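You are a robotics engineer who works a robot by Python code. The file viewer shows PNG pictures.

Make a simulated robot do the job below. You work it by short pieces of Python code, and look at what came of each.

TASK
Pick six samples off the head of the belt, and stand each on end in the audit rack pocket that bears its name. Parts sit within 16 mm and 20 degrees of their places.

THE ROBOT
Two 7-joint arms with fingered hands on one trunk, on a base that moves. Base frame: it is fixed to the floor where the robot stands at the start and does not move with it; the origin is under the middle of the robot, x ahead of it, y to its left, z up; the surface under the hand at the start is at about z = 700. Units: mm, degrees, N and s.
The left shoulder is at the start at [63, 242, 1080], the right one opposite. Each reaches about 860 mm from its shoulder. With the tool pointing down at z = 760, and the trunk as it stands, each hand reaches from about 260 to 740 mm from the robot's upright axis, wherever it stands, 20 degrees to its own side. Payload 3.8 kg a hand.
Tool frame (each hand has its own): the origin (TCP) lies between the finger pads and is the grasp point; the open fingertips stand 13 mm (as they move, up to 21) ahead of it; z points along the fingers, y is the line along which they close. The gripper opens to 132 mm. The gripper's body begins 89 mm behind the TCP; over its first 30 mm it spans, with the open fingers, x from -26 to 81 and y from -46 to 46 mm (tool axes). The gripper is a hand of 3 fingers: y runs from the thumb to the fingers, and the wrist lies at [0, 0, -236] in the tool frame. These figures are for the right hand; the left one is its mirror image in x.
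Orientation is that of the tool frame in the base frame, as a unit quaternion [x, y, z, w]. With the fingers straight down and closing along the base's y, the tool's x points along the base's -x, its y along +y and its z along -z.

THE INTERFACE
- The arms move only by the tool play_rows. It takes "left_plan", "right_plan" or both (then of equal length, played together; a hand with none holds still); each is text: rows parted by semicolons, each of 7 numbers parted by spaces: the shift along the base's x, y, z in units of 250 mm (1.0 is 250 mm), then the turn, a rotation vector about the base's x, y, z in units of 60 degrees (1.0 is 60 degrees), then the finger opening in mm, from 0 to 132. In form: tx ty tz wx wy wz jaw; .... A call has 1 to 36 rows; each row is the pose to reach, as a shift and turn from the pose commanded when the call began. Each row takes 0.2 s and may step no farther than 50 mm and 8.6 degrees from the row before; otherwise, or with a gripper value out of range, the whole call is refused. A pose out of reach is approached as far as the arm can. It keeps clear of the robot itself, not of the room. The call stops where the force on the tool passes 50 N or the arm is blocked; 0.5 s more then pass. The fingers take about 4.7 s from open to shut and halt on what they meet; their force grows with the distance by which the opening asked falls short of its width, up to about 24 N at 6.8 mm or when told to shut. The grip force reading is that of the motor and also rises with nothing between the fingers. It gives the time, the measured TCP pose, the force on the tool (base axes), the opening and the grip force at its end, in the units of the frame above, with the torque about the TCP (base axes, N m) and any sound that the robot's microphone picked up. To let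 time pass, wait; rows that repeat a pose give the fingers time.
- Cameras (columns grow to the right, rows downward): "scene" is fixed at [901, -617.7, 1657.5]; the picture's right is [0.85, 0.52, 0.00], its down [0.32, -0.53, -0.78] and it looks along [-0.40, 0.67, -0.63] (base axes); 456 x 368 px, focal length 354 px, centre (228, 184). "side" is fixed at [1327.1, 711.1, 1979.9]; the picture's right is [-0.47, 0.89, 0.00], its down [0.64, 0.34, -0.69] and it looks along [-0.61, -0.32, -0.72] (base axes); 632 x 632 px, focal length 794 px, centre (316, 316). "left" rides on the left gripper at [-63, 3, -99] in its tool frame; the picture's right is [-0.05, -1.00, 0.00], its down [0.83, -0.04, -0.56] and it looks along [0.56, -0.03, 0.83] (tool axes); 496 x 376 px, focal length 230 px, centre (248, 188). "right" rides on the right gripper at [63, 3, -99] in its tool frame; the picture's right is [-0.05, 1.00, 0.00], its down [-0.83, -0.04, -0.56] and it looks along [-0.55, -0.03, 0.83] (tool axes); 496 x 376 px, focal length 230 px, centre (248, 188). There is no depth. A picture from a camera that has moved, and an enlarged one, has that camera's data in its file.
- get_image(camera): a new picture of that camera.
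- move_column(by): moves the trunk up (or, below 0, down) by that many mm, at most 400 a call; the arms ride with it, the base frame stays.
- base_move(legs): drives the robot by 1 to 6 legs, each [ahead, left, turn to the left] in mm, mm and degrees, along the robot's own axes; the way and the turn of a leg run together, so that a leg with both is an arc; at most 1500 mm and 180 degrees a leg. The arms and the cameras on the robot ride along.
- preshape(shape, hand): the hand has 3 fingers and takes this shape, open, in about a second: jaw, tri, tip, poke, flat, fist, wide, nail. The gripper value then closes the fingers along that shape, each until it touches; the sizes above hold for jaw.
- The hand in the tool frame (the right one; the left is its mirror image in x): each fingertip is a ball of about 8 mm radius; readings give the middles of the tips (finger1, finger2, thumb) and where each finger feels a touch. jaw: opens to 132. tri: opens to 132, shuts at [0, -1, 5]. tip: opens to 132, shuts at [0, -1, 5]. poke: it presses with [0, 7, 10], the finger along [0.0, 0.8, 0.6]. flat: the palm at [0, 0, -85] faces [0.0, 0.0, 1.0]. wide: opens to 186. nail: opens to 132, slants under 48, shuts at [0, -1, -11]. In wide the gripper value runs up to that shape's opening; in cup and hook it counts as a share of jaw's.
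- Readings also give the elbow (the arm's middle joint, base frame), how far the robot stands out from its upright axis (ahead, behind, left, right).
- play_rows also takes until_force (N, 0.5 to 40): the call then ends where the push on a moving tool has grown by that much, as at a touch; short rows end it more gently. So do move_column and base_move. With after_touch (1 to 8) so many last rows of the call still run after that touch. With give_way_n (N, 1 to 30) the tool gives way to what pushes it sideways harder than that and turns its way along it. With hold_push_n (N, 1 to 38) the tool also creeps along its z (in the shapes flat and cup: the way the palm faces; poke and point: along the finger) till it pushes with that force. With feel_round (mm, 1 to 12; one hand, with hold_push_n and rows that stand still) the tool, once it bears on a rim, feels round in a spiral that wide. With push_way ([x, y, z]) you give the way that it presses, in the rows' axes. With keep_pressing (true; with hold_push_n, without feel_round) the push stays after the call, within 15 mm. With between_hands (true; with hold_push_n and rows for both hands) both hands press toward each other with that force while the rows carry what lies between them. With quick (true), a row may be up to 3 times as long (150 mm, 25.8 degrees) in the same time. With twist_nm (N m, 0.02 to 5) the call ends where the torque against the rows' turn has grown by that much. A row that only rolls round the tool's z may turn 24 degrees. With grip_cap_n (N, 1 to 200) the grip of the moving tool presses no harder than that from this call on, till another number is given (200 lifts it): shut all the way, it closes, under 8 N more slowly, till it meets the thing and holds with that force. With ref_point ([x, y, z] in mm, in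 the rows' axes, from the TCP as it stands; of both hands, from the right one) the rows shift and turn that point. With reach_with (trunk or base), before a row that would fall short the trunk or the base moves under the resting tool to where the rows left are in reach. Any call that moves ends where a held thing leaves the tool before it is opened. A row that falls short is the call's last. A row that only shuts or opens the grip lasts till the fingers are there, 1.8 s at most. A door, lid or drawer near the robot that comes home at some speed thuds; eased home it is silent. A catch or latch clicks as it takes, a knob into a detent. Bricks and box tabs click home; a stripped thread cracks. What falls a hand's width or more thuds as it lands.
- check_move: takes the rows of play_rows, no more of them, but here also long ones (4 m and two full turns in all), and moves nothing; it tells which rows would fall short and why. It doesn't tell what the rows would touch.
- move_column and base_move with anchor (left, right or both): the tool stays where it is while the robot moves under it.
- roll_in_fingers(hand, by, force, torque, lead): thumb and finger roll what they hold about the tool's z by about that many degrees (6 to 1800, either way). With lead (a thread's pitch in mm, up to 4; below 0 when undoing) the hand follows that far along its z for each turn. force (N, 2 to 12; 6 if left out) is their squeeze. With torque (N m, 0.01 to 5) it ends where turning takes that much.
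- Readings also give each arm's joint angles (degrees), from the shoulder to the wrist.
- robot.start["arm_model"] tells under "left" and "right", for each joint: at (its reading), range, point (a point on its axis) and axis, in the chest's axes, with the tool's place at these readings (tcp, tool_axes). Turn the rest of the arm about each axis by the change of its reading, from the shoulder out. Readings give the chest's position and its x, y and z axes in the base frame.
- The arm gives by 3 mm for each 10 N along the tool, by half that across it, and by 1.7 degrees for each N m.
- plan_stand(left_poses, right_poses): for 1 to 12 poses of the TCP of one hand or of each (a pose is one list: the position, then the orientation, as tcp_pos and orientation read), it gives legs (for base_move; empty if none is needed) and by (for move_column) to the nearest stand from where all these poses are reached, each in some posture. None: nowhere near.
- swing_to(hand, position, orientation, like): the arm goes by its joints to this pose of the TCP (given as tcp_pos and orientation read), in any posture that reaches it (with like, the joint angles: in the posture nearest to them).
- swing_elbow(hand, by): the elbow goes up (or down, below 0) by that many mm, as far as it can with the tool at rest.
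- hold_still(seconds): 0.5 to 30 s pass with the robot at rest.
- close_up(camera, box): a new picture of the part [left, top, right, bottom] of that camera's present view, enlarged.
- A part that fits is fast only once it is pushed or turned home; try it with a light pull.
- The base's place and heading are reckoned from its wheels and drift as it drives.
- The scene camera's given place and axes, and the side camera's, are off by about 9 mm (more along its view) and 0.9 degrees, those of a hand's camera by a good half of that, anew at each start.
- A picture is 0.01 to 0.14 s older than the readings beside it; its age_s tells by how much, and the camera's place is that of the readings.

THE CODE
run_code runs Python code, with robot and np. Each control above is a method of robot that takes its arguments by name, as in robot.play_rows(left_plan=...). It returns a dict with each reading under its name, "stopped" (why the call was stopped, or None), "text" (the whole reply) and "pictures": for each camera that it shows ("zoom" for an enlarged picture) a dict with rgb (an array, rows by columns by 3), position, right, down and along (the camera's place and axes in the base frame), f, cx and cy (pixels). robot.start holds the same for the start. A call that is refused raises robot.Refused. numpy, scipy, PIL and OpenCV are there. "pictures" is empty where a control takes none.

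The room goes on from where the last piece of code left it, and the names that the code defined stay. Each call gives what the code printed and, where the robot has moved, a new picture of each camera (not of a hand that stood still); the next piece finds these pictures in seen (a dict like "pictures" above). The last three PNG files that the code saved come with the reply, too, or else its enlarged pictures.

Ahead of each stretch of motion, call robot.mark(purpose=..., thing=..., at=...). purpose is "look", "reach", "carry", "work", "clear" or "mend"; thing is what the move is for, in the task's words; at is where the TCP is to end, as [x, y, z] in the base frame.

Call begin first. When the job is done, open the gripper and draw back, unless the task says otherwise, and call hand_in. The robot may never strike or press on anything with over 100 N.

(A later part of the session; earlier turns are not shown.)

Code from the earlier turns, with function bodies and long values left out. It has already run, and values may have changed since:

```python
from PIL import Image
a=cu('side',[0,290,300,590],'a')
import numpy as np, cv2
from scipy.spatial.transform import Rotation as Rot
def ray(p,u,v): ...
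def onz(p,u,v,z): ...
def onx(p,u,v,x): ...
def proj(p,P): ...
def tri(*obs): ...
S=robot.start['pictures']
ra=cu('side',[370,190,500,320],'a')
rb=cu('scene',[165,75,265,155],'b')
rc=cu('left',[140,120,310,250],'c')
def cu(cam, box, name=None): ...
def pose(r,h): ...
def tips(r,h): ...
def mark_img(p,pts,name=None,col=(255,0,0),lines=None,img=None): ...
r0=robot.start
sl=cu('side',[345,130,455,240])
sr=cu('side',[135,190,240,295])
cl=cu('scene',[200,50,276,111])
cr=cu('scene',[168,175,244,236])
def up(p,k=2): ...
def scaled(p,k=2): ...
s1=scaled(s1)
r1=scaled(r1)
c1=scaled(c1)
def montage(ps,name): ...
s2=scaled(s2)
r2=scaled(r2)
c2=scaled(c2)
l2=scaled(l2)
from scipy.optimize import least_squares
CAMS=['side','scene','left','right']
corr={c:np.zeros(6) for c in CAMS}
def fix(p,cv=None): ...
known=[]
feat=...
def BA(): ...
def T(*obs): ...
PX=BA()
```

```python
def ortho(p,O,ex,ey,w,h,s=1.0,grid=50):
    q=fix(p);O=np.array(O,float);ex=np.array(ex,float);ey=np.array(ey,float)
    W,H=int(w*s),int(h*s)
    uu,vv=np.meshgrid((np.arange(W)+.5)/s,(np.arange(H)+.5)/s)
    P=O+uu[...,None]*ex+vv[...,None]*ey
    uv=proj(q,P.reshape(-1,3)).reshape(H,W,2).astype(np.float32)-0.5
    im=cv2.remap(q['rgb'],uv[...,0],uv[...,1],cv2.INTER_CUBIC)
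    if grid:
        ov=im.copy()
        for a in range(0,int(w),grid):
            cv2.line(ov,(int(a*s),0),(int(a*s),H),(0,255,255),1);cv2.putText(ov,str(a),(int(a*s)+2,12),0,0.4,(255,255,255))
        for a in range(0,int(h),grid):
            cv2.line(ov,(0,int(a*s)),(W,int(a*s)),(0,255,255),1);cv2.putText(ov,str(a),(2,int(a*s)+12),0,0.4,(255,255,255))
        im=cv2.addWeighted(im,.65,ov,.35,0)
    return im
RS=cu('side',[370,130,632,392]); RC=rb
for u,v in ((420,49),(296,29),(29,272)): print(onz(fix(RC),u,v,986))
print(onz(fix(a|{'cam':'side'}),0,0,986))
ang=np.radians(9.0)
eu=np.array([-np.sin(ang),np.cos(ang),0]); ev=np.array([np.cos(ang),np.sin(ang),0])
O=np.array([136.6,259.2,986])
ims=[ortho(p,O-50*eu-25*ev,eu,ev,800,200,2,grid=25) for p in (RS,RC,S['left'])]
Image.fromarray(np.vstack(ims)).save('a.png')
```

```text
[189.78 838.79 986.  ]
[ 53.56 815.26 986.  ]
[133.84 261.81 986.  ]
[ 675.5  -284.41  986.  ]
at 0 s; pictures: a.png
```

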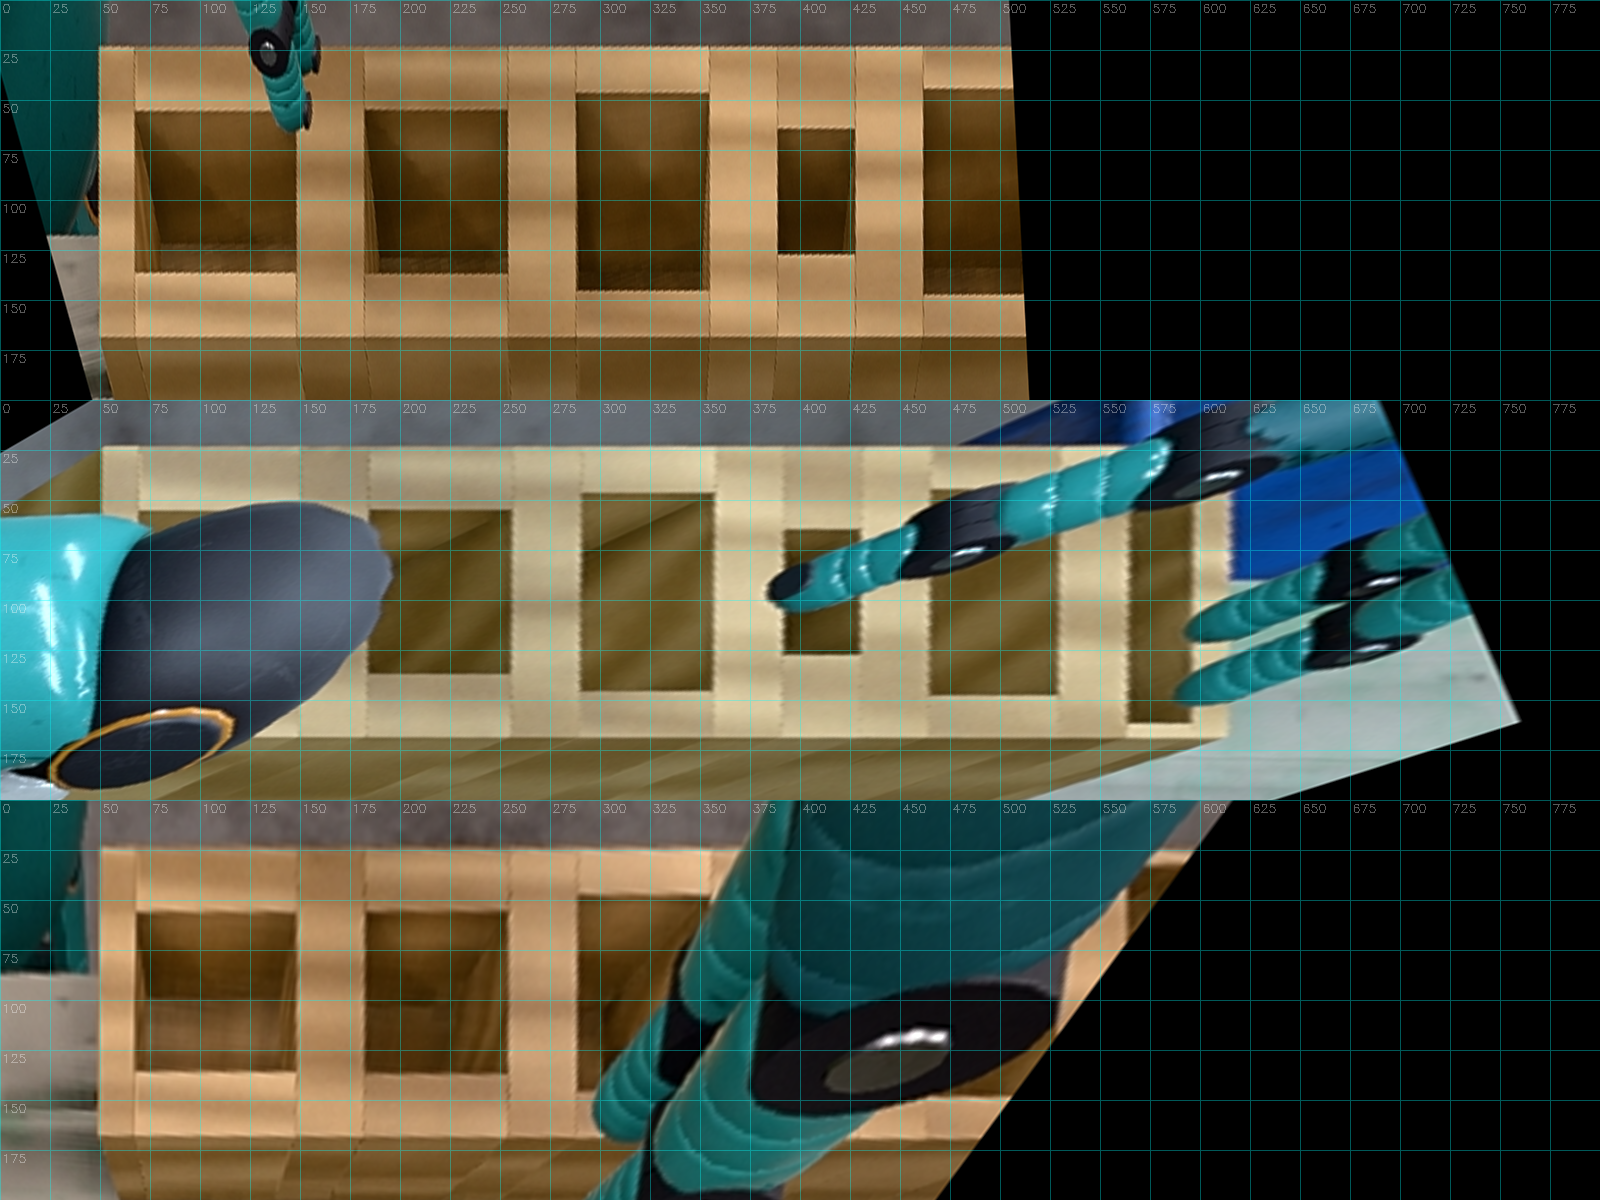

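```python
b1=cu('side',[170,30,450,310],'a')
b2=scaled(cu('scene',[0,70,250,290]));montage([b2],'b')
b3=scaled(cu('left',[230,130,496,376]));montage([b3],'c')
```

```text
at 0 s; pictures: a.png, b.png, c.png
```

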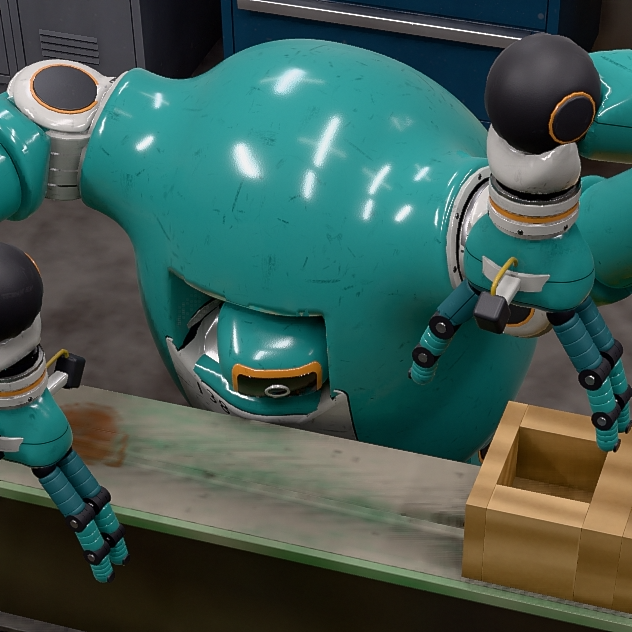

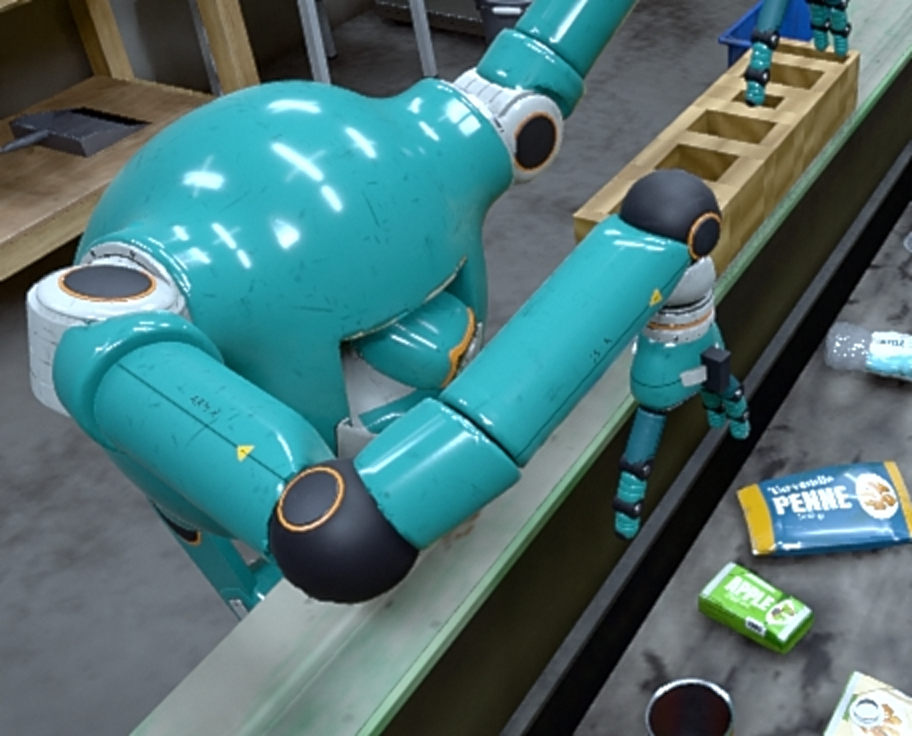

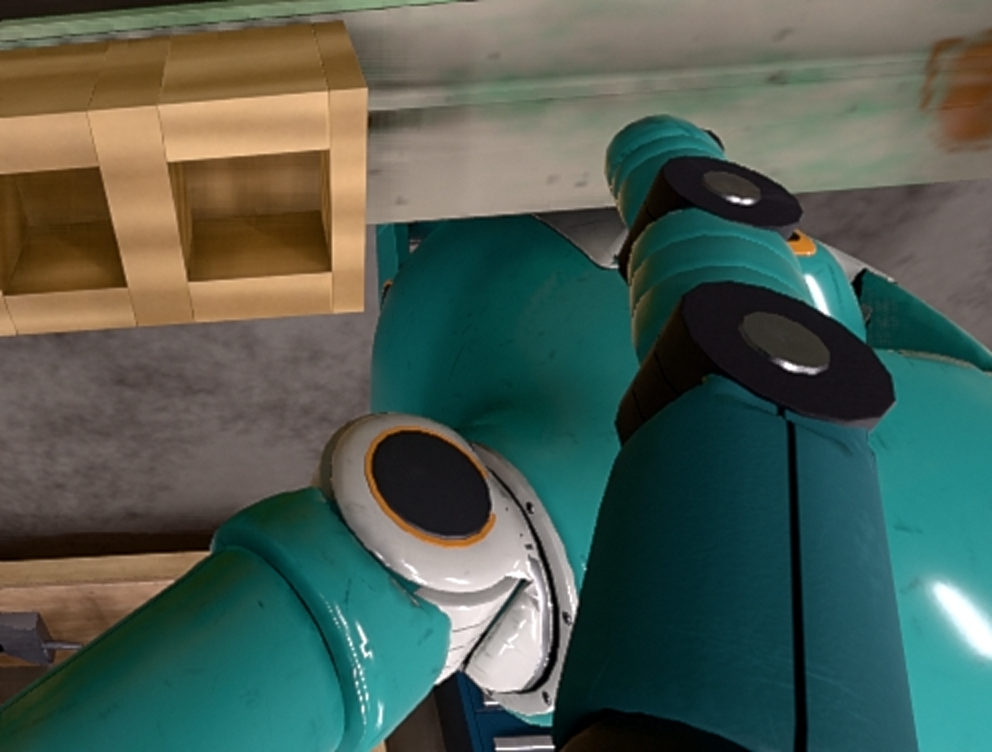

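```python
def UV(P): P=np.array(P); return np.array([(P-O)@eu,(P-O)@ev,P[2]])
for n,ob in (('chest notch R',[(b1,172,268),(b2,343,342)]),('chest notch L',[(b1,327,317),(b2,466,257)]),('visor R',[(b1,233,368),(b2,452,352)]),('visor L',[(b1,321,365),(b2,470,309)]),('lowR',[(b1,168,338),(b2,339,422)]),('lowL',[(b1,345,392),(b3,604,268)])):
    X,e=T(*ob);print(n,X,UV(X),e)
for p,u,v in ((b1,100,388),(b1,470,463),(b3,380,223),(b3,980,181),(b2,135,734),(b2,270,592)): print('ledge near',UV(onz(fix(p),u,v,901)))
for p,u,v in ((b1,10,478),(b1,460,584),(b3,20,35),(b2,360,734),(b2,600,452)): print('ledge far',UV(onz(fix(p),u,v,901)))
for p,u,v in ((s2,0,132),(s2,1260,440),(c2,0,498),(l2,0,457),(l2,990,357)): print('belt near',UV(onz(fix(p),u,v,700)))
for p,u,v in ((s1,0,957),(s1,960,1263),(c1,672,734),(c1,806,0),(r1,0,697),(r1,930,572)): print('belt far',UV(onz(fix(p),u,v,700)))
s3=scaled(cu('side',[58,300,168,410]));c3=scaled(cu('scene',[145,268,260,361]));r3=scaled(cu('right',[80,85,225,195]))
montage([s3],'a');montage([c3],'b');montage([r3],'c')
```

```text
chest notch R [ 149.69  -77.54 1030.49] [-334.64  -39.75 1030.49] [1.7, 1.7]
chest notch L [ 148.01   84.16 1029.55] [-174.67  -16.11 1029.55] [1.1, 1.1]
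visor R [190.24   8.69 977.1 ] [-255.81   13.79  977.1 ] [2.2, 2.2]
visor L [148.25  77.12 973.06] [-181.66  -16.98  973.06] [0.2, 0.2]
lowR [139.41 -94.57 942.65] [-349.86  -52.57  942.65] [1.3, 1.3]
lowL [136.3   96.04 938.91] [-161.11  -25.82  938.91] [0.9, 0.9]
ledge near [-406.55   -6.83  901.  ]
ledge near [-33.62  -7.33 901.  ]
ledge near [-23.84  -4.51 901.  ]
ledge near [-412.53   -7.54  901.  ]
ledge near [-662.54   -3.58  901.  ]
ledge near [-513.35   -6.42  901.  ]
ledge far [-432.09  142.39  901.  ]
ledge far [  0.7  151.56 901.  ]
ledge far [183.8  151.77 901.  ]
ledge far [-598.71  149.22  901.  ]
ledge far [-251.69  161.88  901.  ]
belt near [-357.69  208.    700.  ]
belt near [ 15.62 207.25 700.  ]
belt near [-215.22  207.52  700.  ]
belt near [ 50.61 210.46 700.  ]
belt near [-327.24  208.52  700.  ]
belt far [-380.94  703.8   700.  ]
belt far [-73.8  704.02 700.  ]
belt far [-390.94  705.36  700.  ]
belt far [ 83.33 705.42 700.  ]
belt far [-544.82  703.19  700.  ]
belt far [-96.68 706.81 700.  ]
at 0 s; pictures: a.png, b.png, c.png
```

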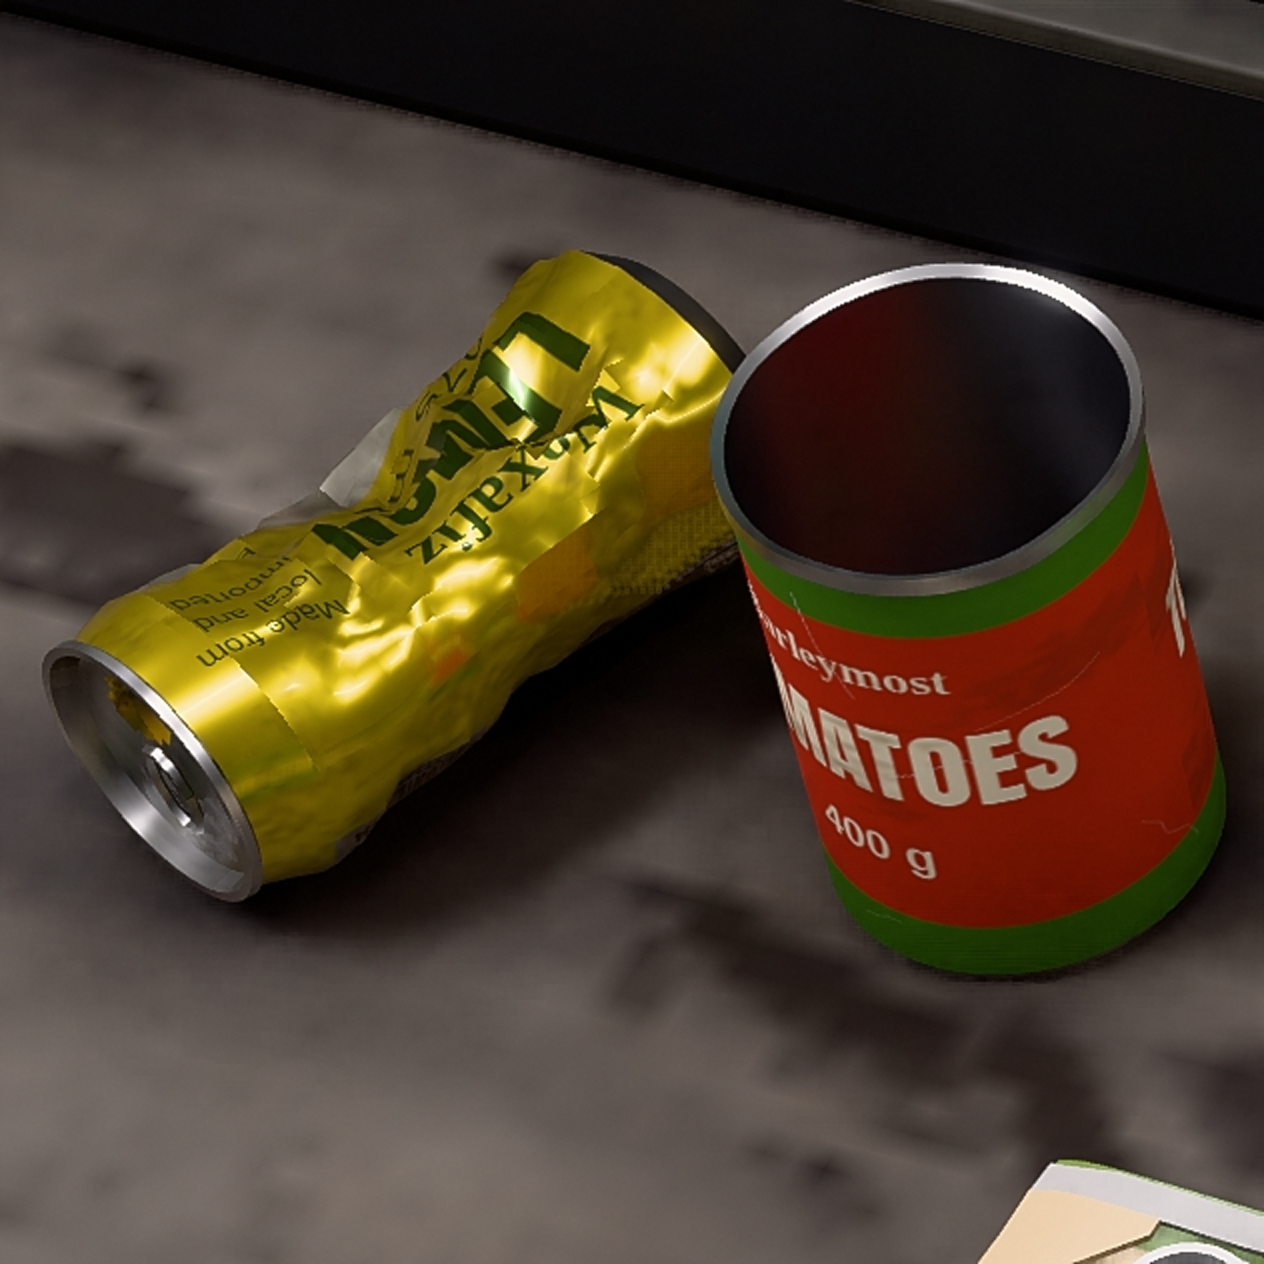

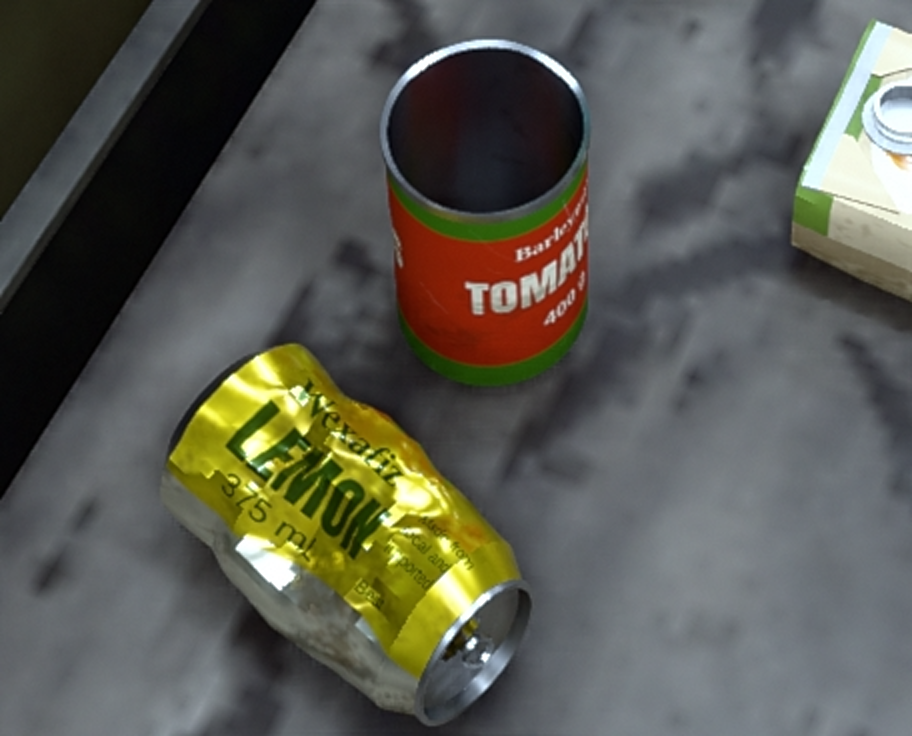

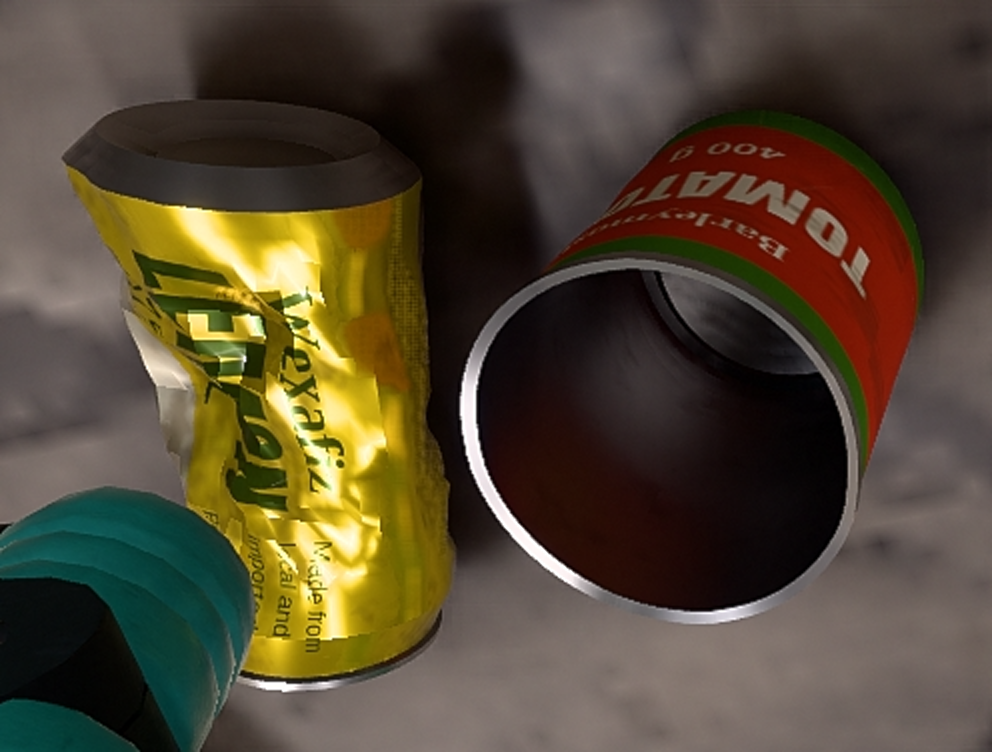

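```python
from scipy.spatial.transform import Slerp
AM=robot.start['arm_model']
Z=np.array([0,0,1.])
def W(u,v,z): return np.array([*(O+u*eu+v*ev)[:2],z])
def rodr(a,t):
    K=np.array([[0,-a[2],a[1]],[a[2],0,-a[0]],[-a[1],a[0],0]]);return np.eye(3)+np.sin(t)*K+(1-np.cos(t))*K@K
AMn={h:dict(at=np.array(m['at']),rng=np.array(m['range']),pt=np.array(m['point']),ax=np.array(m['axis'])/np.linalg.norm(m['axis'],axis=1)[:,None],tcp=np.array(m['tcp']),R=Rot.from_matrix(np.array(m['tool_axes']).T).as_matrix()) for h,m in AM.items()}
def chest(r): return np.array(r['chest position'],float), np.array(r['chest axes']).T
def fk(h,q,ch):
    m=AMn[h];t,R=ch;pts=[];axs=[]
    for i in range(7):
        pts.append(R@m['pt'][i]+t);axs.append(R@m['ax'][i])
        Ri=rodr(m['ax'][i],np.radians(q[i]-m['at'][i]))
        t=t+R@(m['pt'][i]-Ri@m['pt'][i]);R=R@Ri
    return R@m['tcp']+t,R@m['R'],np.array(pts),np.array(axs)
def ikstep(h,q,P,R,ch,it=12,elb=None,we=0.0):
    m=AMn[h];q=np.array(q,float);Rm=R.as_matrix()
    for _ in range(it):
        p,Rq,pts,axs=fk(h,q,ch)
        e=np.r_[P-p,200*Rot.from_matrix(Rm@Rq.T).as_rotvec()]
        J=np.vstack([np.cross(axs,p-pts).T,200*axs.T])
        if elb is not None:
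            Je=np.cross(axs,pts[3]-pts).T;Je[:,3:]=0
            J=np.vstack([J,we*Je]);e=np.r_[e,we*(elb-pts[3])]
        free=np.ones(7,bool)
        for k in range(3):
            Jf=J*free
            dq=np.degrees(np.linalg.solve(Jf.T@Jf+4*np.eye(7),Jf.T@e))
            bad=((q<=m['rng'][:,0]+1e-6)&(dq<0))|((q>=m['rng'][:,1]-1e-6)&(dq>0))
            if not (bad&free).any():break
            free&=~bad
        dq*=min(1,15/(abs(dq).max()+1e-9))
        q=np.clip(q+dq,m['rng'][:,0],m['rng'][:,1])
        if abs(dq).max()<0.02:break
    p,Rq,pts,axs=fk(h,q,ch)
    return q,np.linalg.norm(np.r_[P-p,200*Rot.from_matrix(Rm@Rq.T).as_rotvec()]),pts
R0=Rot.from_quat([0,1,0,0])
def ori(psi,alpha=0,roll=0):
    # psi: heading of the left camera side; alpha: wrist leans toward the camera side; roll about that heading
    return Rot.from_euler('z',psi,degrees=True)*Rot.from_euler('x',roll,degrees=True)*Rot.from_euler('y',alpha,degrees=True)*R0
def rows_txt(P0,Ra,seq):
    return '; '.join(' '.join('%.5f'%x for x in np.r_[(P-P0)/250,np.degrees((R*Ra.inv()).as_rotvec())/60])+' %.1f'%j for P,R,j in seq)
def lin(P0,Ra,P1,Rb,j0,j1=None,mm=40,dg=7.5,n=None):
    j1=j0 if j1 is None else j1
    n=n or max(1,int(np.ceil(max(np.linalg.norm(P1-P0)/mm,np.degrees((Rb*Ra.inv()).magnitude())/dg))))
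    sl_=Slerp([0,1],Rot.concatenate([Ra,Rb]))
    return [(P0+(P1-P0)*t,sl_(t),j0+(j1-j0)*t) for t in np.arange(1,n+1)/n]
ch0=chest(r0);qL=np.array(r0['left_joint angles'])
p,R,pts,_=fk('left',qL,ch0);print(p,pts)
PL,RL=pose(r0,'left')
for psi,u,v,z in ((99,450,-140,1060),(130,400,-140,1060)):
    seq=lin(PL,RL,W(u,v,z),ori(psi),132);q=qL
    for P,R,j in seq:
        q,e,pts=ikstep('left',q,P,R,ch0)
    print(q,e,pts[3])
    print(robot.check_move(left_plan=rows_txt(PL,RL,seq))['text'])
print(robot.plan_stand(left_poses=[[785,195,728,*ori(-65,0).as_quat()]])['text'])
print(robot.plan_stand(right_poses=[[785,195,728,*ori(115,0).as_quat()]])['text'])
```

```text
[ 360.91  349.86 1179.44] [[  55.02  174.1  1082.33]
 [  63.04  242.6  1080.34]
 [  74.69  318.79 1138.82]
 [ 125.39  483.17 1287.9 ]
 [ 204.56  455.35 1341.72]
 [ 360.45  349.83 1415.82]
 [ 360.59  349.76 1360.8 ]]
[ -26.39  131.81 -123.29   83.99   61.21   96.73 -138.16] 6.000069411022356e-06 [ 160.84  500.65 1247.32]
left hand would fall short: row 6, 7, 8, 9, 10, 11, 12, 13, 14 (row 6: joint 2, 6 at its end (1 is at the shoulder); short by 31.0 mm and 5.0 degrees; another posture of the arm reaches the last pose; with reach_with the robot looks for a place from which the rows are in reach)
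left fingertips at the last pose, as now bent (base frame): [[-147.0, 683.0, 1055.0], [-143.0, 659.0, 1055.0], [3.0, 694.0, 1056.0]]
[ -41.78  135.28 -116.99   97.42   63.85  100.21 -116.96] 6.219959036359162e-07 [ 192.78  494.25 1230.78]
left hand would fall short: row 8, 9, 10, 11, 12, 13, 14, 15, 16, 17, 18 (row 8: joint 2, 6 at its end (1 is at the shoulder); short by 28.0 mm and 7.0 degrees; another posture of the arm reaches the last pose; with reach_with the robot looks for a place from which the rows are in reach)
left fingertips at the last pose, as now bent (base frame): [[-128.0, 595.0, 1055.0], [-113.0, 576.0, 1055.0], [-6.0, 681.0, 1056.0]]
legs: [[0.0, 0.0, -30.0]]
by: -300.0
legs: [[0.0, 0.0, 60.0]]
by: -300.0
at 0 s; pictures: scene, side
```

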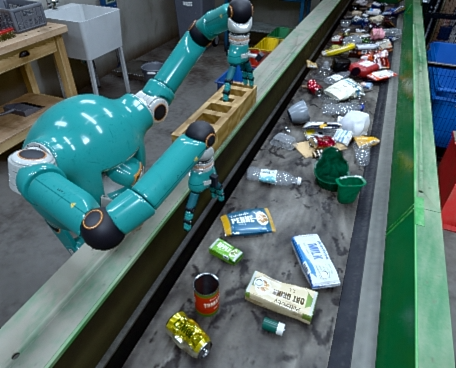

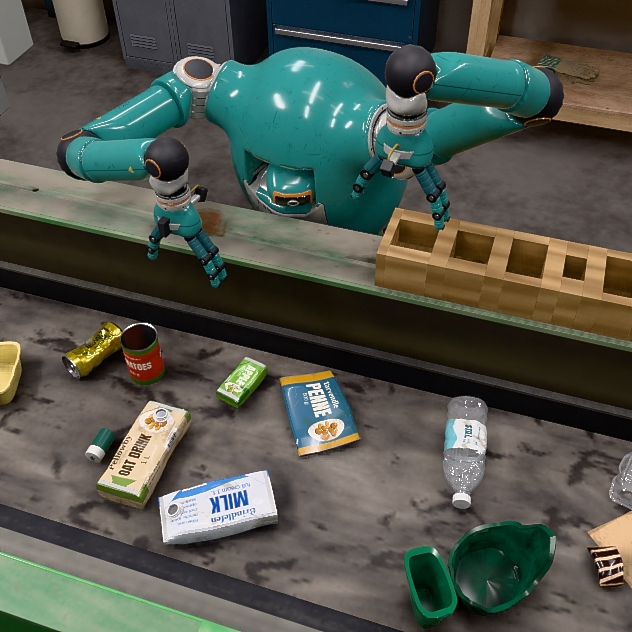

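```python
for n,ob in (('oat nearR',[(s1,415,190),(c1,104,415),(r1,222,250)]),('oat nearL',[(s1,640,250),(c1,165,282),(r1,468,216)]),('oat farR',[(s1,104,680),(c1,535,577),(r1,312,637)]),('oat farL',[(s1,347,752),(c1,572,420),(r1,505,620)]),
 ('milk gable near',[(s1,472,768),(c1,535,392),(r1,563,537)]),('milk gable far',[(s1,502,1037),(c1,721,364),(r1,690,645)]),('milk bot near',[(s1,1115,605),(c1,417,57)]),('milk bot far',[(s1,1186,868),(c1,570,42)]),
 ('milk K',[(s1,778,769),(c1,548,211),(r1,818,510)]),
 ('apple nearR',[(s2,312,283),(c2,104,527),(r2,119,198)]),('apple nearL',[(s2,461,349),(c2,188,436),(r2,301,202)]),('apple farR',[(s2,93,540),(c2,346,670),(r2,65,558)]),('apple farL',[(s2,252,618),(c2,431,579),(r2,212,559)]),
 ('can top',[(s3,152,770),(c3,474,652)]),('can L',[(s3,523,312),(c3,226,447),(r3,134,250)]),('can M',[(s3,349,603),(c3,418,510),(r3,333,541)]),('tin top',[(s3,929,424),(c3,486,128),(r3,660,440)])):
    X,e=T(*ob);print(n,X,UV(X),e)
print('can bottom', onz(fix(r3),235,135,732))
def boxlines(C,R,dims):
    c=np.array([[i,j,k] for i in(-1,1) for j in(-1,1) for k in(-1,1)])*np.array(dims)/2
    P=np.array(C)+R.apply(c)
    return [(P[i],P[j]) for i in range(8) for j in range(i) if np.sum(c[i]!=c[j])==1]
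ims=[ortho(p,[600,-60,726],[0,1,0],[1,0,0],400,280,2,grid=20) for p in (s1,c1,r1)]
Image.fromarray(np.vstack(ims)).save('a.png')
```

```text
oat nearR [626.83 -36.4  748.83] [-368.65  437.95  748.83] [0.7, 0.7, 0.6]
oat nearL [616.04  43.49 751.1 ] [-288.06  439.79  751.1 ] [0.1, 0.1, 0.1]
oat farR [821.64 -10.86 748.72] [-373.89  634.36  748.72] [0.4, 1.3, 1.2]
oat farL [809.5   69.43 752.56] [-292.7   634.93  752.56] [1.0, 1.1, 1.7]
milk gable near [786.98  94.5  728.81] [-264.41  616.61  728.81] [0.4, 0.5, 0.4]
milk gable far [856.33 155.17 730.85] [-215.34  694.6   730.85] [0.6, 0.8, 1.2]
milk bot near [660.93 245.27 749.07] [-95.79 515.7  749.07] [0.4, 0.4]
milk bot far [725.05 305.65 741.89] [-46.17 588.47 741.89] [0.7, 0.7]
milk K [756.06 184.57 748.77] [-170.61  600.16  748.77] [1.0, 1.1, 0.7]
apple nearR [429.97  64.04 731.74] [-238.65  259.23  731.74] [0.2, 0.3, 0.1]
apple nearL [433.27 113.01 733.9 ] [-190.8   270.15  733.9 ] [0.1, 0.4, 0.5]
apple farR [530.1   56.83 728.07] [-261.44  356.99  728.07] [0.2, 0.1, 0.2]
apple farL [533.4  106.51 726.54] [-212.89  368.03  726.54] [0.9, 0.6, 0.5]
can top [ 617.29 -242.55  733.52] [-570.77  396.28  733.52] [0.4, 0.4]
can L [ 510.56 -236.53  754.38] [-548.13  291.81  754.38] [0.9, 0.2, 0.8]
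can M [ 581.06 -220.    753.43] [-542.83  364.03  753.43] [1.5, 1.4, 1.5]
tin top [ 536.39 -114.48  809.17] [-431.62  336.41  809.17] [0.6, 1.2, 1.2]
can bottom [ 493.09 -218.32  732.  ]
at 0 s; pictures: a.png
```

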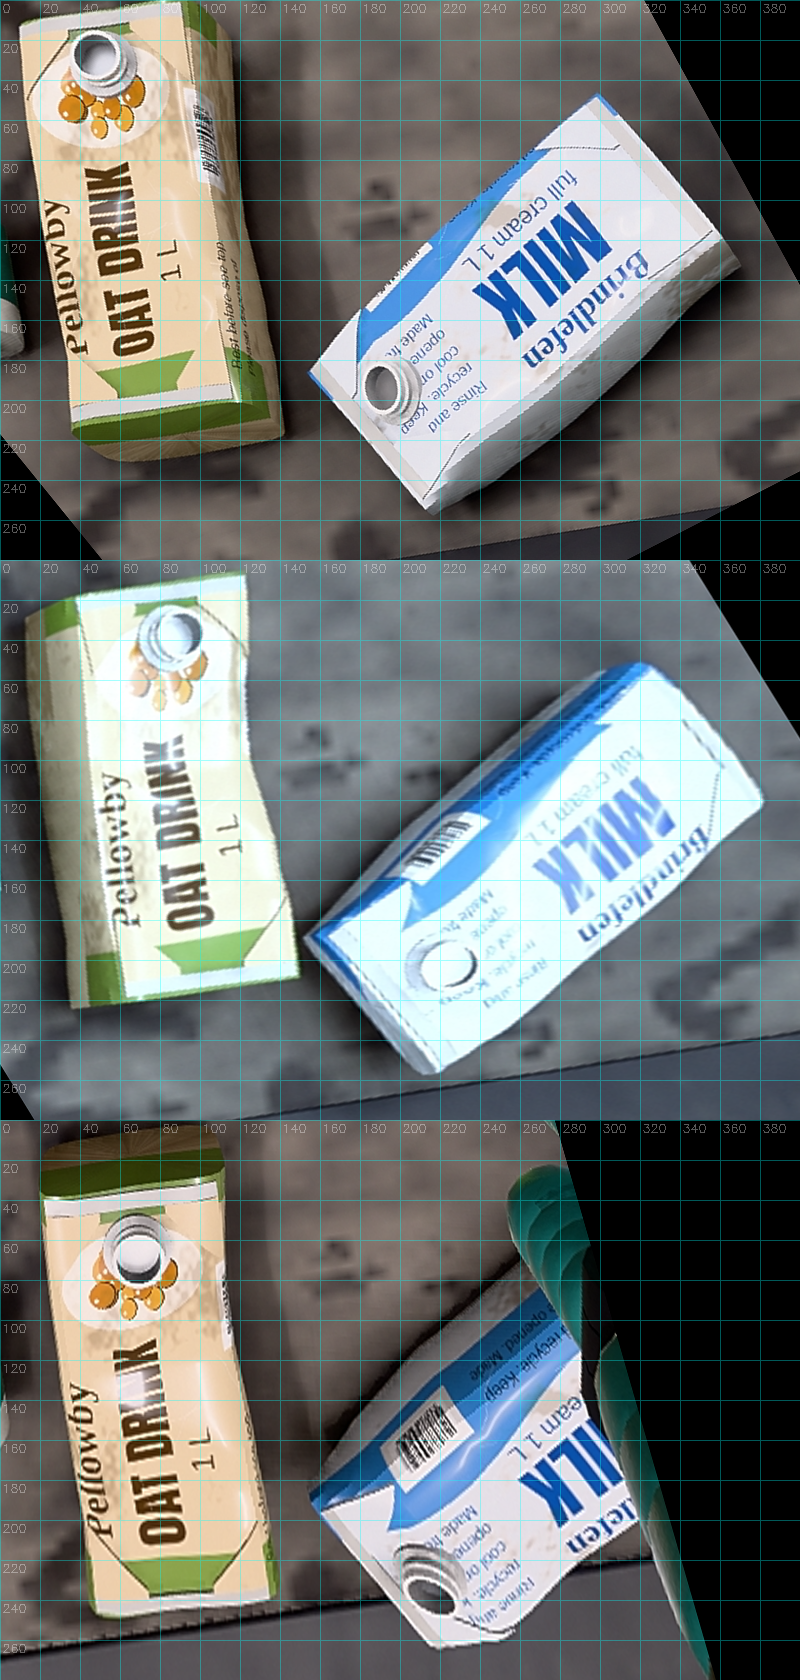

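```python
from scipy.interpolate import CubicSpline, PchipInterpolator
def path(keys,mm=35,dg=7.0,ease=True):
    # keys: list of (P, (psi,alpha,roll), jaw); smooth curve through them, cut into rows
    K=np.array([np.r_[P,a,j] for P,a,j in keys],float)
    d=[max(np.linalg.norm(K[i+1,:3]-K[i,:3])/mm,np.linalg.norm(K[i+1,3:6]-K[i,3:6])/dg,1e-3) for i in range(len(K)-1)]
    t=np.r_[0,np.cumsum(d)];f=PchipInterpolator(t,K)
    tt=np.linspace(0,t[-1],300);F=f(tt)
    Rs=Rot.concatenate([ori(*x[3:6]) for x in F])
    ds=np.maximum(np.linalg.norm(np.diff(F[:,:3],axis=0),axis=1)/mm,np.degrees((Rs[1:]*Rs[:-1].inv()).magnitude())/dg)+1e-9
    s=np.r_[0,np.cumsum(ds)];n=int(np.ceil(s[-1]+(1 if ease else 0)))
    w=np.ones(n)
    if ease and n>2: w[0]=w[-1]=.5
    ss=np.cumsum(w)/w.sum()*s[-1]
    return [(x[:3],ori(*x[3:6]),x[6]) for x in f(np.interp(ss,s,tt))]
def chk(seq,P0=None,Ra=None):
    t=robot.check_move(left_plan=rows_txt(PL if P0 is None else P0,RL if Ra is None else Ra,seq))['text']
    return t.split('\n')[0][:230]
print(UV(PL))
for a,u,v,z in (((99,0,0),470,-150,1000),((99,-10,0),470,-150,1030),((99,-15,0),480,-150,1050),((110,-15,0),480,-150,1040),((99,-25,0),500,-150,1060),((120,-10,0),440,-160,1030)):
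    seq=path([(PL,(0,0,0),132),(W(380,70,1070),(a[0]*.6,a[1]*.7,0),132),(W(u,v,z),a,132)]);q=qL
    for P,R,j in seq: q,e,pts=ikstep('left',q,P,R,ch0)
    print(a,u,v,z,len(seq),q.round(),round(e,1),chk(seq))
```

```text
[  53.73  234.8  1178.9 ]
(99, 0, 0) 470 -150 1000 20 [   9.  137. -129.   83.   42.   75. -127.] 0.0 left hand would fall short: row 12, 13, 14, 15, 16, 17, 18, 19, 20 (row 12: joint 2, 6 at its end (1 is at the shoulder); short by 27.0 mm and 5.0 degrees; another posture of the arm reaches the last pose; with reach_with the robo
(99, -10, 0) 470 -150 1030 20 [108. 147. -89.  33. -84. 115. -80.] 87.6 left hand would fall short: row 11, 12, 13, 14, 15, 16, 17, 18, 19, 20 (row 11: joint 2, 6 at its end (1 is at the shoulder); short by 13.0 mm and 2.0 degrees; another posture of the arm reaches the last pose; with reach_with the 
(99, -15, 0) 480 -150 1050 20 [109. 147. -80.  33. -93. 115. -80.] 89.4 left hand would fall short: row 11, 12, 13, 14, 15, 16, 17, 18, 19, 20 (row 11: joint 2, 6 at its end (1 is at the shoulder); short by 28.0 mm and 5.0 degrees; another posture of the arm reaches the last pose; with reach_with the 
(110, -15, 0) 480 -150 1040 20 [110. 147. -82.  37. -95. 115. -66.] 90.3 left hand would fall short: row 11, 12, 13, 14, 15, 16, 17, 18, 19, 20 (row 11: joint 2, 6 at its end (1 is at the shoulder); short by 28.0 mm and 5.0 degrees; another posture of the arm reaches the last pose; with reach_with the 
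(99, -25, 0) 500 -150 1060 20 [ 121.  147.  -63.   39. -120.  115.  -80.] 97.2 left hand would fall short: row 10, 11, 12, 13, 14, 15, 16, 17, 18, 19, 20 (row 10: joint 2, 6 at its end (1 is at the shoulder); short by 22.0 mm and 4.0 degrees; another posture of the arm reaches the last pose; with reach_with 
(120, -10, 0) 440 -160 1030 20 [ -22.  140. -120.  100.   61.   77. -123.] 0.0 left hand would fall short: row 11, 12, 13, 14, 15, 16, 17, 18, 19, 20 (row 11: joint 2, 6 at its end (1 is at the shoulder); short by 7.0 mm and 1.0 degrees; another posture of the arm reaches the last pose; with reach_with the r
at 0 s; pictures: scene, side
```

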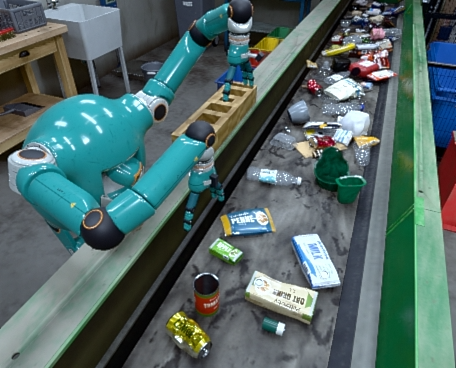

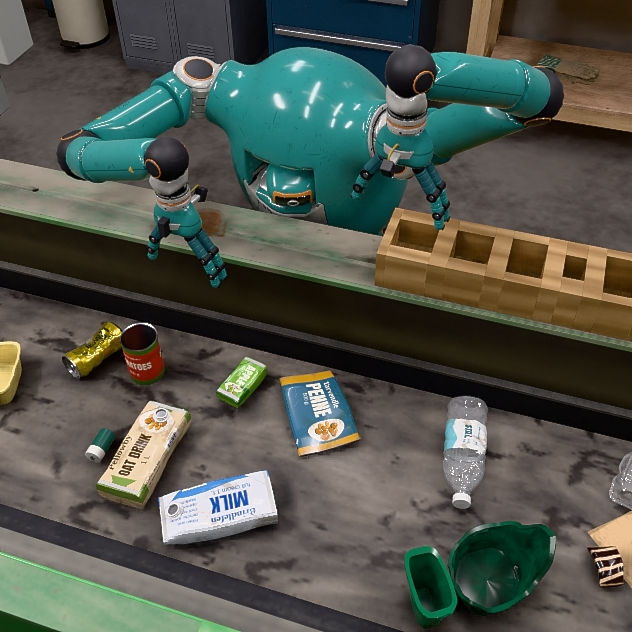

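```python
def swivel(pts):
    s,e,w=pts[1],pts[3],pts[5];a=(w-s)/np.linalg.norm(w-s)
    up=Z-a*(a@Z);up/=np.linalg.norm(up);lf=np.cross(up,a)
    return np.degrees(np.arctan2((e-s)@lf,(e-s)@up))
def iksw(P,R,ch,sw,q0=None,h='left',branch=1):
    Wp=P-236*R.apply(Z)
    def f(x):
        pts=fk(h,np.r_[x,0,0,0],ch)[2]
        return np.r_[pts[5]-Wp,2*((swivel(pts)-sw+180)%360-180)]
    rng=AMn[h]['rng'];best=None
    for x0 in ([q0[:4]] if q0 is not None else [])+[[40,50,20,80],[-20,70,-20,90],[110,60,60,60]]:
        s=least_squares(f,np.clip(x0,rng[:4,0]+.1,rng[:4,1]-.1),bounds=(rng[:4,0],rng[:4,1]),max_nfev=30,xtol=1e-4,ftol=1e-4)
        if best is None or s.cost<best.cost: best=s
        if s.cost<.5:break
    q=np.r_[best.x,0,0,0]
    def g(x): return Rot.from_matrix(R.as_matrix()@fk(h,np.r_[q[:4],x],ch)[1].T).as_rotvec()*57
    for x0 in ([0,60,0],[90,60,90],[-90,60,-90]):
        s=least_squares(g,x0,max_nfev=30,method='lm')
        if s.cost<.01:break
    w=(s.x+180)%360-180
    if w[1]*branch<0: w=(least_squares(g,[w[0]+180,-w[1],w[2]+180],method='lm').x+180)%360-180
    q[4:]=w
    return q,np.sqrt(2*best.cost)
def stance(du,dv,hd):
    Rz=Rot.from_euler('z',hd,degrees=True).as_matrix();b0=np.array([-1.7,.5,0])
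    return (Rz@(ch0[0]-b0)+b0+du*eu+dv*ev, Rz@ch0[1])
OBS={'ledge':((-3000,3000),(-7,152),(600,901)),'rack':((0,563),(-2,143),(900,986)),'skirt':((-3000,3000),(150,208),(600,775))}
def sdist(Pts,box):
    q=np.c_[(Pts-O)@eu,(Pts-O)@ev,Pts[:,2]];b=np.array(box)
    d=np.maximum(b[:,0]-q,q-b[:,1]);return np.linalg.norm(np.maximum(d,0),axis=1)+np.minimum(d.max(1),0)
def armclear(q,ch,obs=None,h='left'):
    p,R,pts,_=fk(h,q,ch);t=np.linspace(0,1,10)[:,None]
    parts={'upper':(pts[1]+(pts[3]-pts[1])*t,62),'fore':(pts[3]+(pts[5]-pts[3])*t,52),'wrist':(pts[5]+(p-89*R[:,2]-pts[5])*t,42)}
    return min((round(sdist(X,b).min()-r),n,k) for n,(X,r) in parts.items() for k,b in (obs or OBS).items())
def show(name,P,R,ch,sws=(0,30,60,90,120)):
    print(name,'dist',round(np.linalg.norm(P-236*R.apply(Z)-(ch[0]+ch[1]@[28,242,0]))));q=None
    for sw in sws:
        q,e=iksw(P,R,ch,sw,q);print('   ',sw,q.round(),'err',round(e),armclear(q,ch),UV(fk('left',q,ch)[2][3]).round())
print(swivel(fk('left',qL,ch0)[2]))
for p,u,v in ((b2,484,260),(b2,487,300),(b2,485,335),(b2,478,355),(b3,372,370),(b3,385,295),(b3,430,232),(b1,535,345),(b1,520,400),(b1,482,450)):
    o,d=ray(fix(p),u,v);n=np.cross(d,Z);n/=np.linalg.norm(n);n*=np.sign(n@o);t=-(o[:2]@d[:2])/(d[:2]@d[:2])
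    print(p['cam'],'az',round(np.degrees(np.arctan2(n[1],n[0]))),'support',round(n@o),(o+t*d).round())
show('look',W(470,-150,1030),ori(99,-10),ch0)
chA=stance(-80,-10,-25);print(UV(chA[0]+chA[1]@[28,242,0]))
show('penne',np.array([480,260,712]),ori(42.7,15),chA)
show('milk',np.array([770,185,727]),ori(-49,8,8),chA)
show('apple',np.array([500,84,716]),ori(-4,30),chA)
show('oat',np.array([690,13,727]),ori(187.6,35),chA)
show('P6',W(528,70.5,1020),ori(99,-75),chA)
show('P5',W(444,70.5,1030),ori(99,-82),chA)
show('P4',W(358,70.5,1010),ori(99,-60),chA)
show('P3',W(271,70.5,1040),ori(99,-55),chA)
```

```text
78.8934479890986
scene az 46 support 179 [123. 130. 995.]
scene az 47 support 176 [121. 128. 945.]
scene az 47 support 168 [114. 123. 900.]
scene az 48 support 157 [106. 116. 874.]
left az 107 support 209 [-63. 199. 855.]
left az 111 support 181 [-64. 169. 756.]
left az 118 support 116 [-54. 103. 661.]
side az 110 support 216 [-73. 203. 891.]
side az 110 support 206 [-71. 193. 820.]
side az 112 support 170 [-62. 158. 746.]
look dist 477
    0 [  28.  147. -130.   84.   27.   60. -118.] err 54 (57, 'upper', 'rack') [ 196.  -40. 1332.]
    30 [  44.  147. -130.   73.   10.   60. -105.] err 100 (54, 'upper', 'rack') [ 212.  -83. 1319.]
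    60 [-66.  40.  94.  95. -88. 100. -46.] err 76 (86, 'upper', 'rack') [ 215. -327. 1154.]
    90 [-66.  40.  97.  94. -87. 102. -46.] err 18 (86, 'upper', 'rack') [ 214. -328. 1155.]
    120 [ -51.   43.  106.   94. -101.  119.  -48.] err 0 (81, 'upper', 'rack') [ 242. -306. 1089.]
[-149.27    1.12 1078.94]
penne dist 433
    0 [-36. 139. -15.  99.   8.  33. -80.] err 0 (110, 'wrist', 'skirt') [ -54.  274. 1213.]
    30 [-20. 117. -11. 100. -42.  40. -42.] err 0 (93, 'upper', 'rack') [  47.  234. 1186.]
    60 [-21.  95.  11. 100. -72.  60. -25.] err 0 (52, 'upper', 'rack') [ 116.  185. 1111.]
    90 [ -8.  74.  19. 101. -91.  84. -21.] err 0 (-42, 'upper', 'rack') [ 134.  142. 1006.]
    120 [   4.   53.   31.  102. -110.  108.  -26.] err 0 (-103, 'upper', 'rack') [ 95. 116. 900.]
milk dist 618
    0 [  97.   51. -147.   13.  -22.   70. -137.] err 25 (97, 'upper', 'ledge') [-192.  330. 1025.]
    30 [ 104.   61. -131.   37.  -47.   62. -125.] err 0 (127, 'upper', 'ledge') [-160.  338. 1083.]
    60 [  93.   65.  -95.   37.  -77.   71. -120.] err 0 (114, 'upper', 'ledge') [-132.  335. 1057.]
    90 [  80.   63.  -57.   37. -105.   81. -120.] err 0 (92, 'upper', 'ledge') [-122.  328. 1021.]
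    120 [  73.   56.  -23.   36. -133.   89. -125.] err 0 (72, 'upper', 'ledge') [-131.  319.  986.]
apple dist 485
    0 [ 120.   67. -147.   87.  -34.   57.  -68.] err 57 (132, 'wrist', 'skirt') [-144.  332. 1156.]
    30 [ 122.   70. -146.   91.  -37.   57.  -65.] err 0 (126, 'wrist', 'skirt') [-131.  329. 1165.]
    60 [ 91.  81. -97.  92. -63.  75. -49.] err 0 (91, 'upper', 'rack') [ -50.  317. 1094.]
    90 [ 55.  73. -43.  91. -83.  97. -42.] err 0 (28, 'upper', 'rack') [-15. 287. 996.]
    120 [  43.   55.  -11.   90. -103.  119.  -43.] err 0 (-3, 'upper', 'ledge') [-34. 248. 902.]
oat dist 441
    0 [ 125.   58. -147.  100. -136.   39. -135.] err 59 (140, 'upper', 'ledge') [-195.  329. 1172.]
    30 [ 127.   60. -147.  103. -136.   41. -136.] err 0 (141, 'upper', 'ledge') [-184.  328. 1179.]
    60 [ 100.   74. -106.  104. -137.   58. -159.] err 0 (113, 'upper', 'rack') [ -94.  330. 1103.]
    90 [  63.   70.  -54.  103. -145.   74.  179.] err 0 (49, 'upper', 'rack') [-46. 301. 996.]
    120 [  45.   52.  -21.  103. -158.   86.  158.] err 0 (-7, 'upper', 'ledge') [-55. 250. 891.]
P6 dist 455
    0 [  62.  147. -146.   95. -168.   35.   84.] err 4 (14, 'wrist', 'rack') [  88.   50. 1290.]
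    30 [  69.  147. -146.   91. -164.   36.   76.] err 59 (2, 'wrist', 'rack') [ 101.   42. 1275.]
    60 [ -66.   33.   64.   97. -164.   61.    5.] err 37 (5, 'wrist', 'rack') [ 143. -170. 1130.]
    90 [ -59.   29.   72.   99. -166.   64.   -6.] err 0 (15, 'wrist', 'rack') [ 138. -181. 1089.]
    120 [ -38.   25.   90.   99. -173.   68.  -32.] err 0 (4, 'fore', 'rack') [ 129. -152.  978.]
P5 dist 367
    0 [  48.  147. -136.  117. -169.   57.   92.] err 15 (9, 'wrist', 'rack') [  60.   76. 1314.]
    30 [  57.  147. -138.  114. -167.   59.   86.] err 69 (-9, 'wrist', 'rack') [  77.   62. 1301.]
    60 [ -66.   26.   63.  119. -177.   77.   11.] err 41 (4, 'wrist', 'rack') [ 124. -202. 1119.]
    90 [ -59.   22.   69.  120. -177.   77.    1.] err 0 (14, 'wrist', 'rack') [ 116. -213. 1079.]
    120 [-36.  16.  87. 120. 177.  77. -27.] err 0 (-11, 'fore', 'rack') [  97. -182.  949.]
P4 dist 315
    0 [  20.  147. -123.  127.  175.   33.  119.] err 59 (-5, 'wrist', 'rack') [   1.  139. 1332.]
    30 [  33.  147. -126.  125. -172.   35.  103.] err 107 (-28, 'wrist', 'rack') [  27.  111. 1329.]
    60 [ -66.   23.   76.  131. -146.   87.   -0.] err 57 (15, 'wrist', 'rack') [ 112. -218. 1121.]
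    90 [ -65.   21.   79.  132. -145.   88.   -3.] err 0 (26, 'wrist', 'rack') [ 107. -225. 1116.]
    120 [ -40.   19.   94.  132. -156.  102.  -28.] err 0 (26, 'wrist', 'rack') [ 110. -185.  979.]
P3 dist 256
    0 [170.  57.  71. 143. 147.  32. 155.] err 82 (62, 'wrist', 'rack') [-124.  212. 1361.]
    30 [ -66.   25.   86.  144. -133.  103.    5.] err 125 (40, 'wrist', 'rack') [ 120. -206. 1130.]
    60 [ -66.   24.   89.  144. -131.  103.    3.] err 67 (51, 'wrist', 'rack') [ 114. -214. 1129.]
    90 [ -66.   22.   92.  144. -130.  103.    0.] err 9 (62, 'wrist', 'rack') [ 108. -221. 1128.]
    120 [ -43.   25.  102.  144. -141.  122.  -19.] err 1 (48, 'upper', 'rack') [ 130. -173. 1011.]
at 0 s; pictures: none, as the robot has not moved
```

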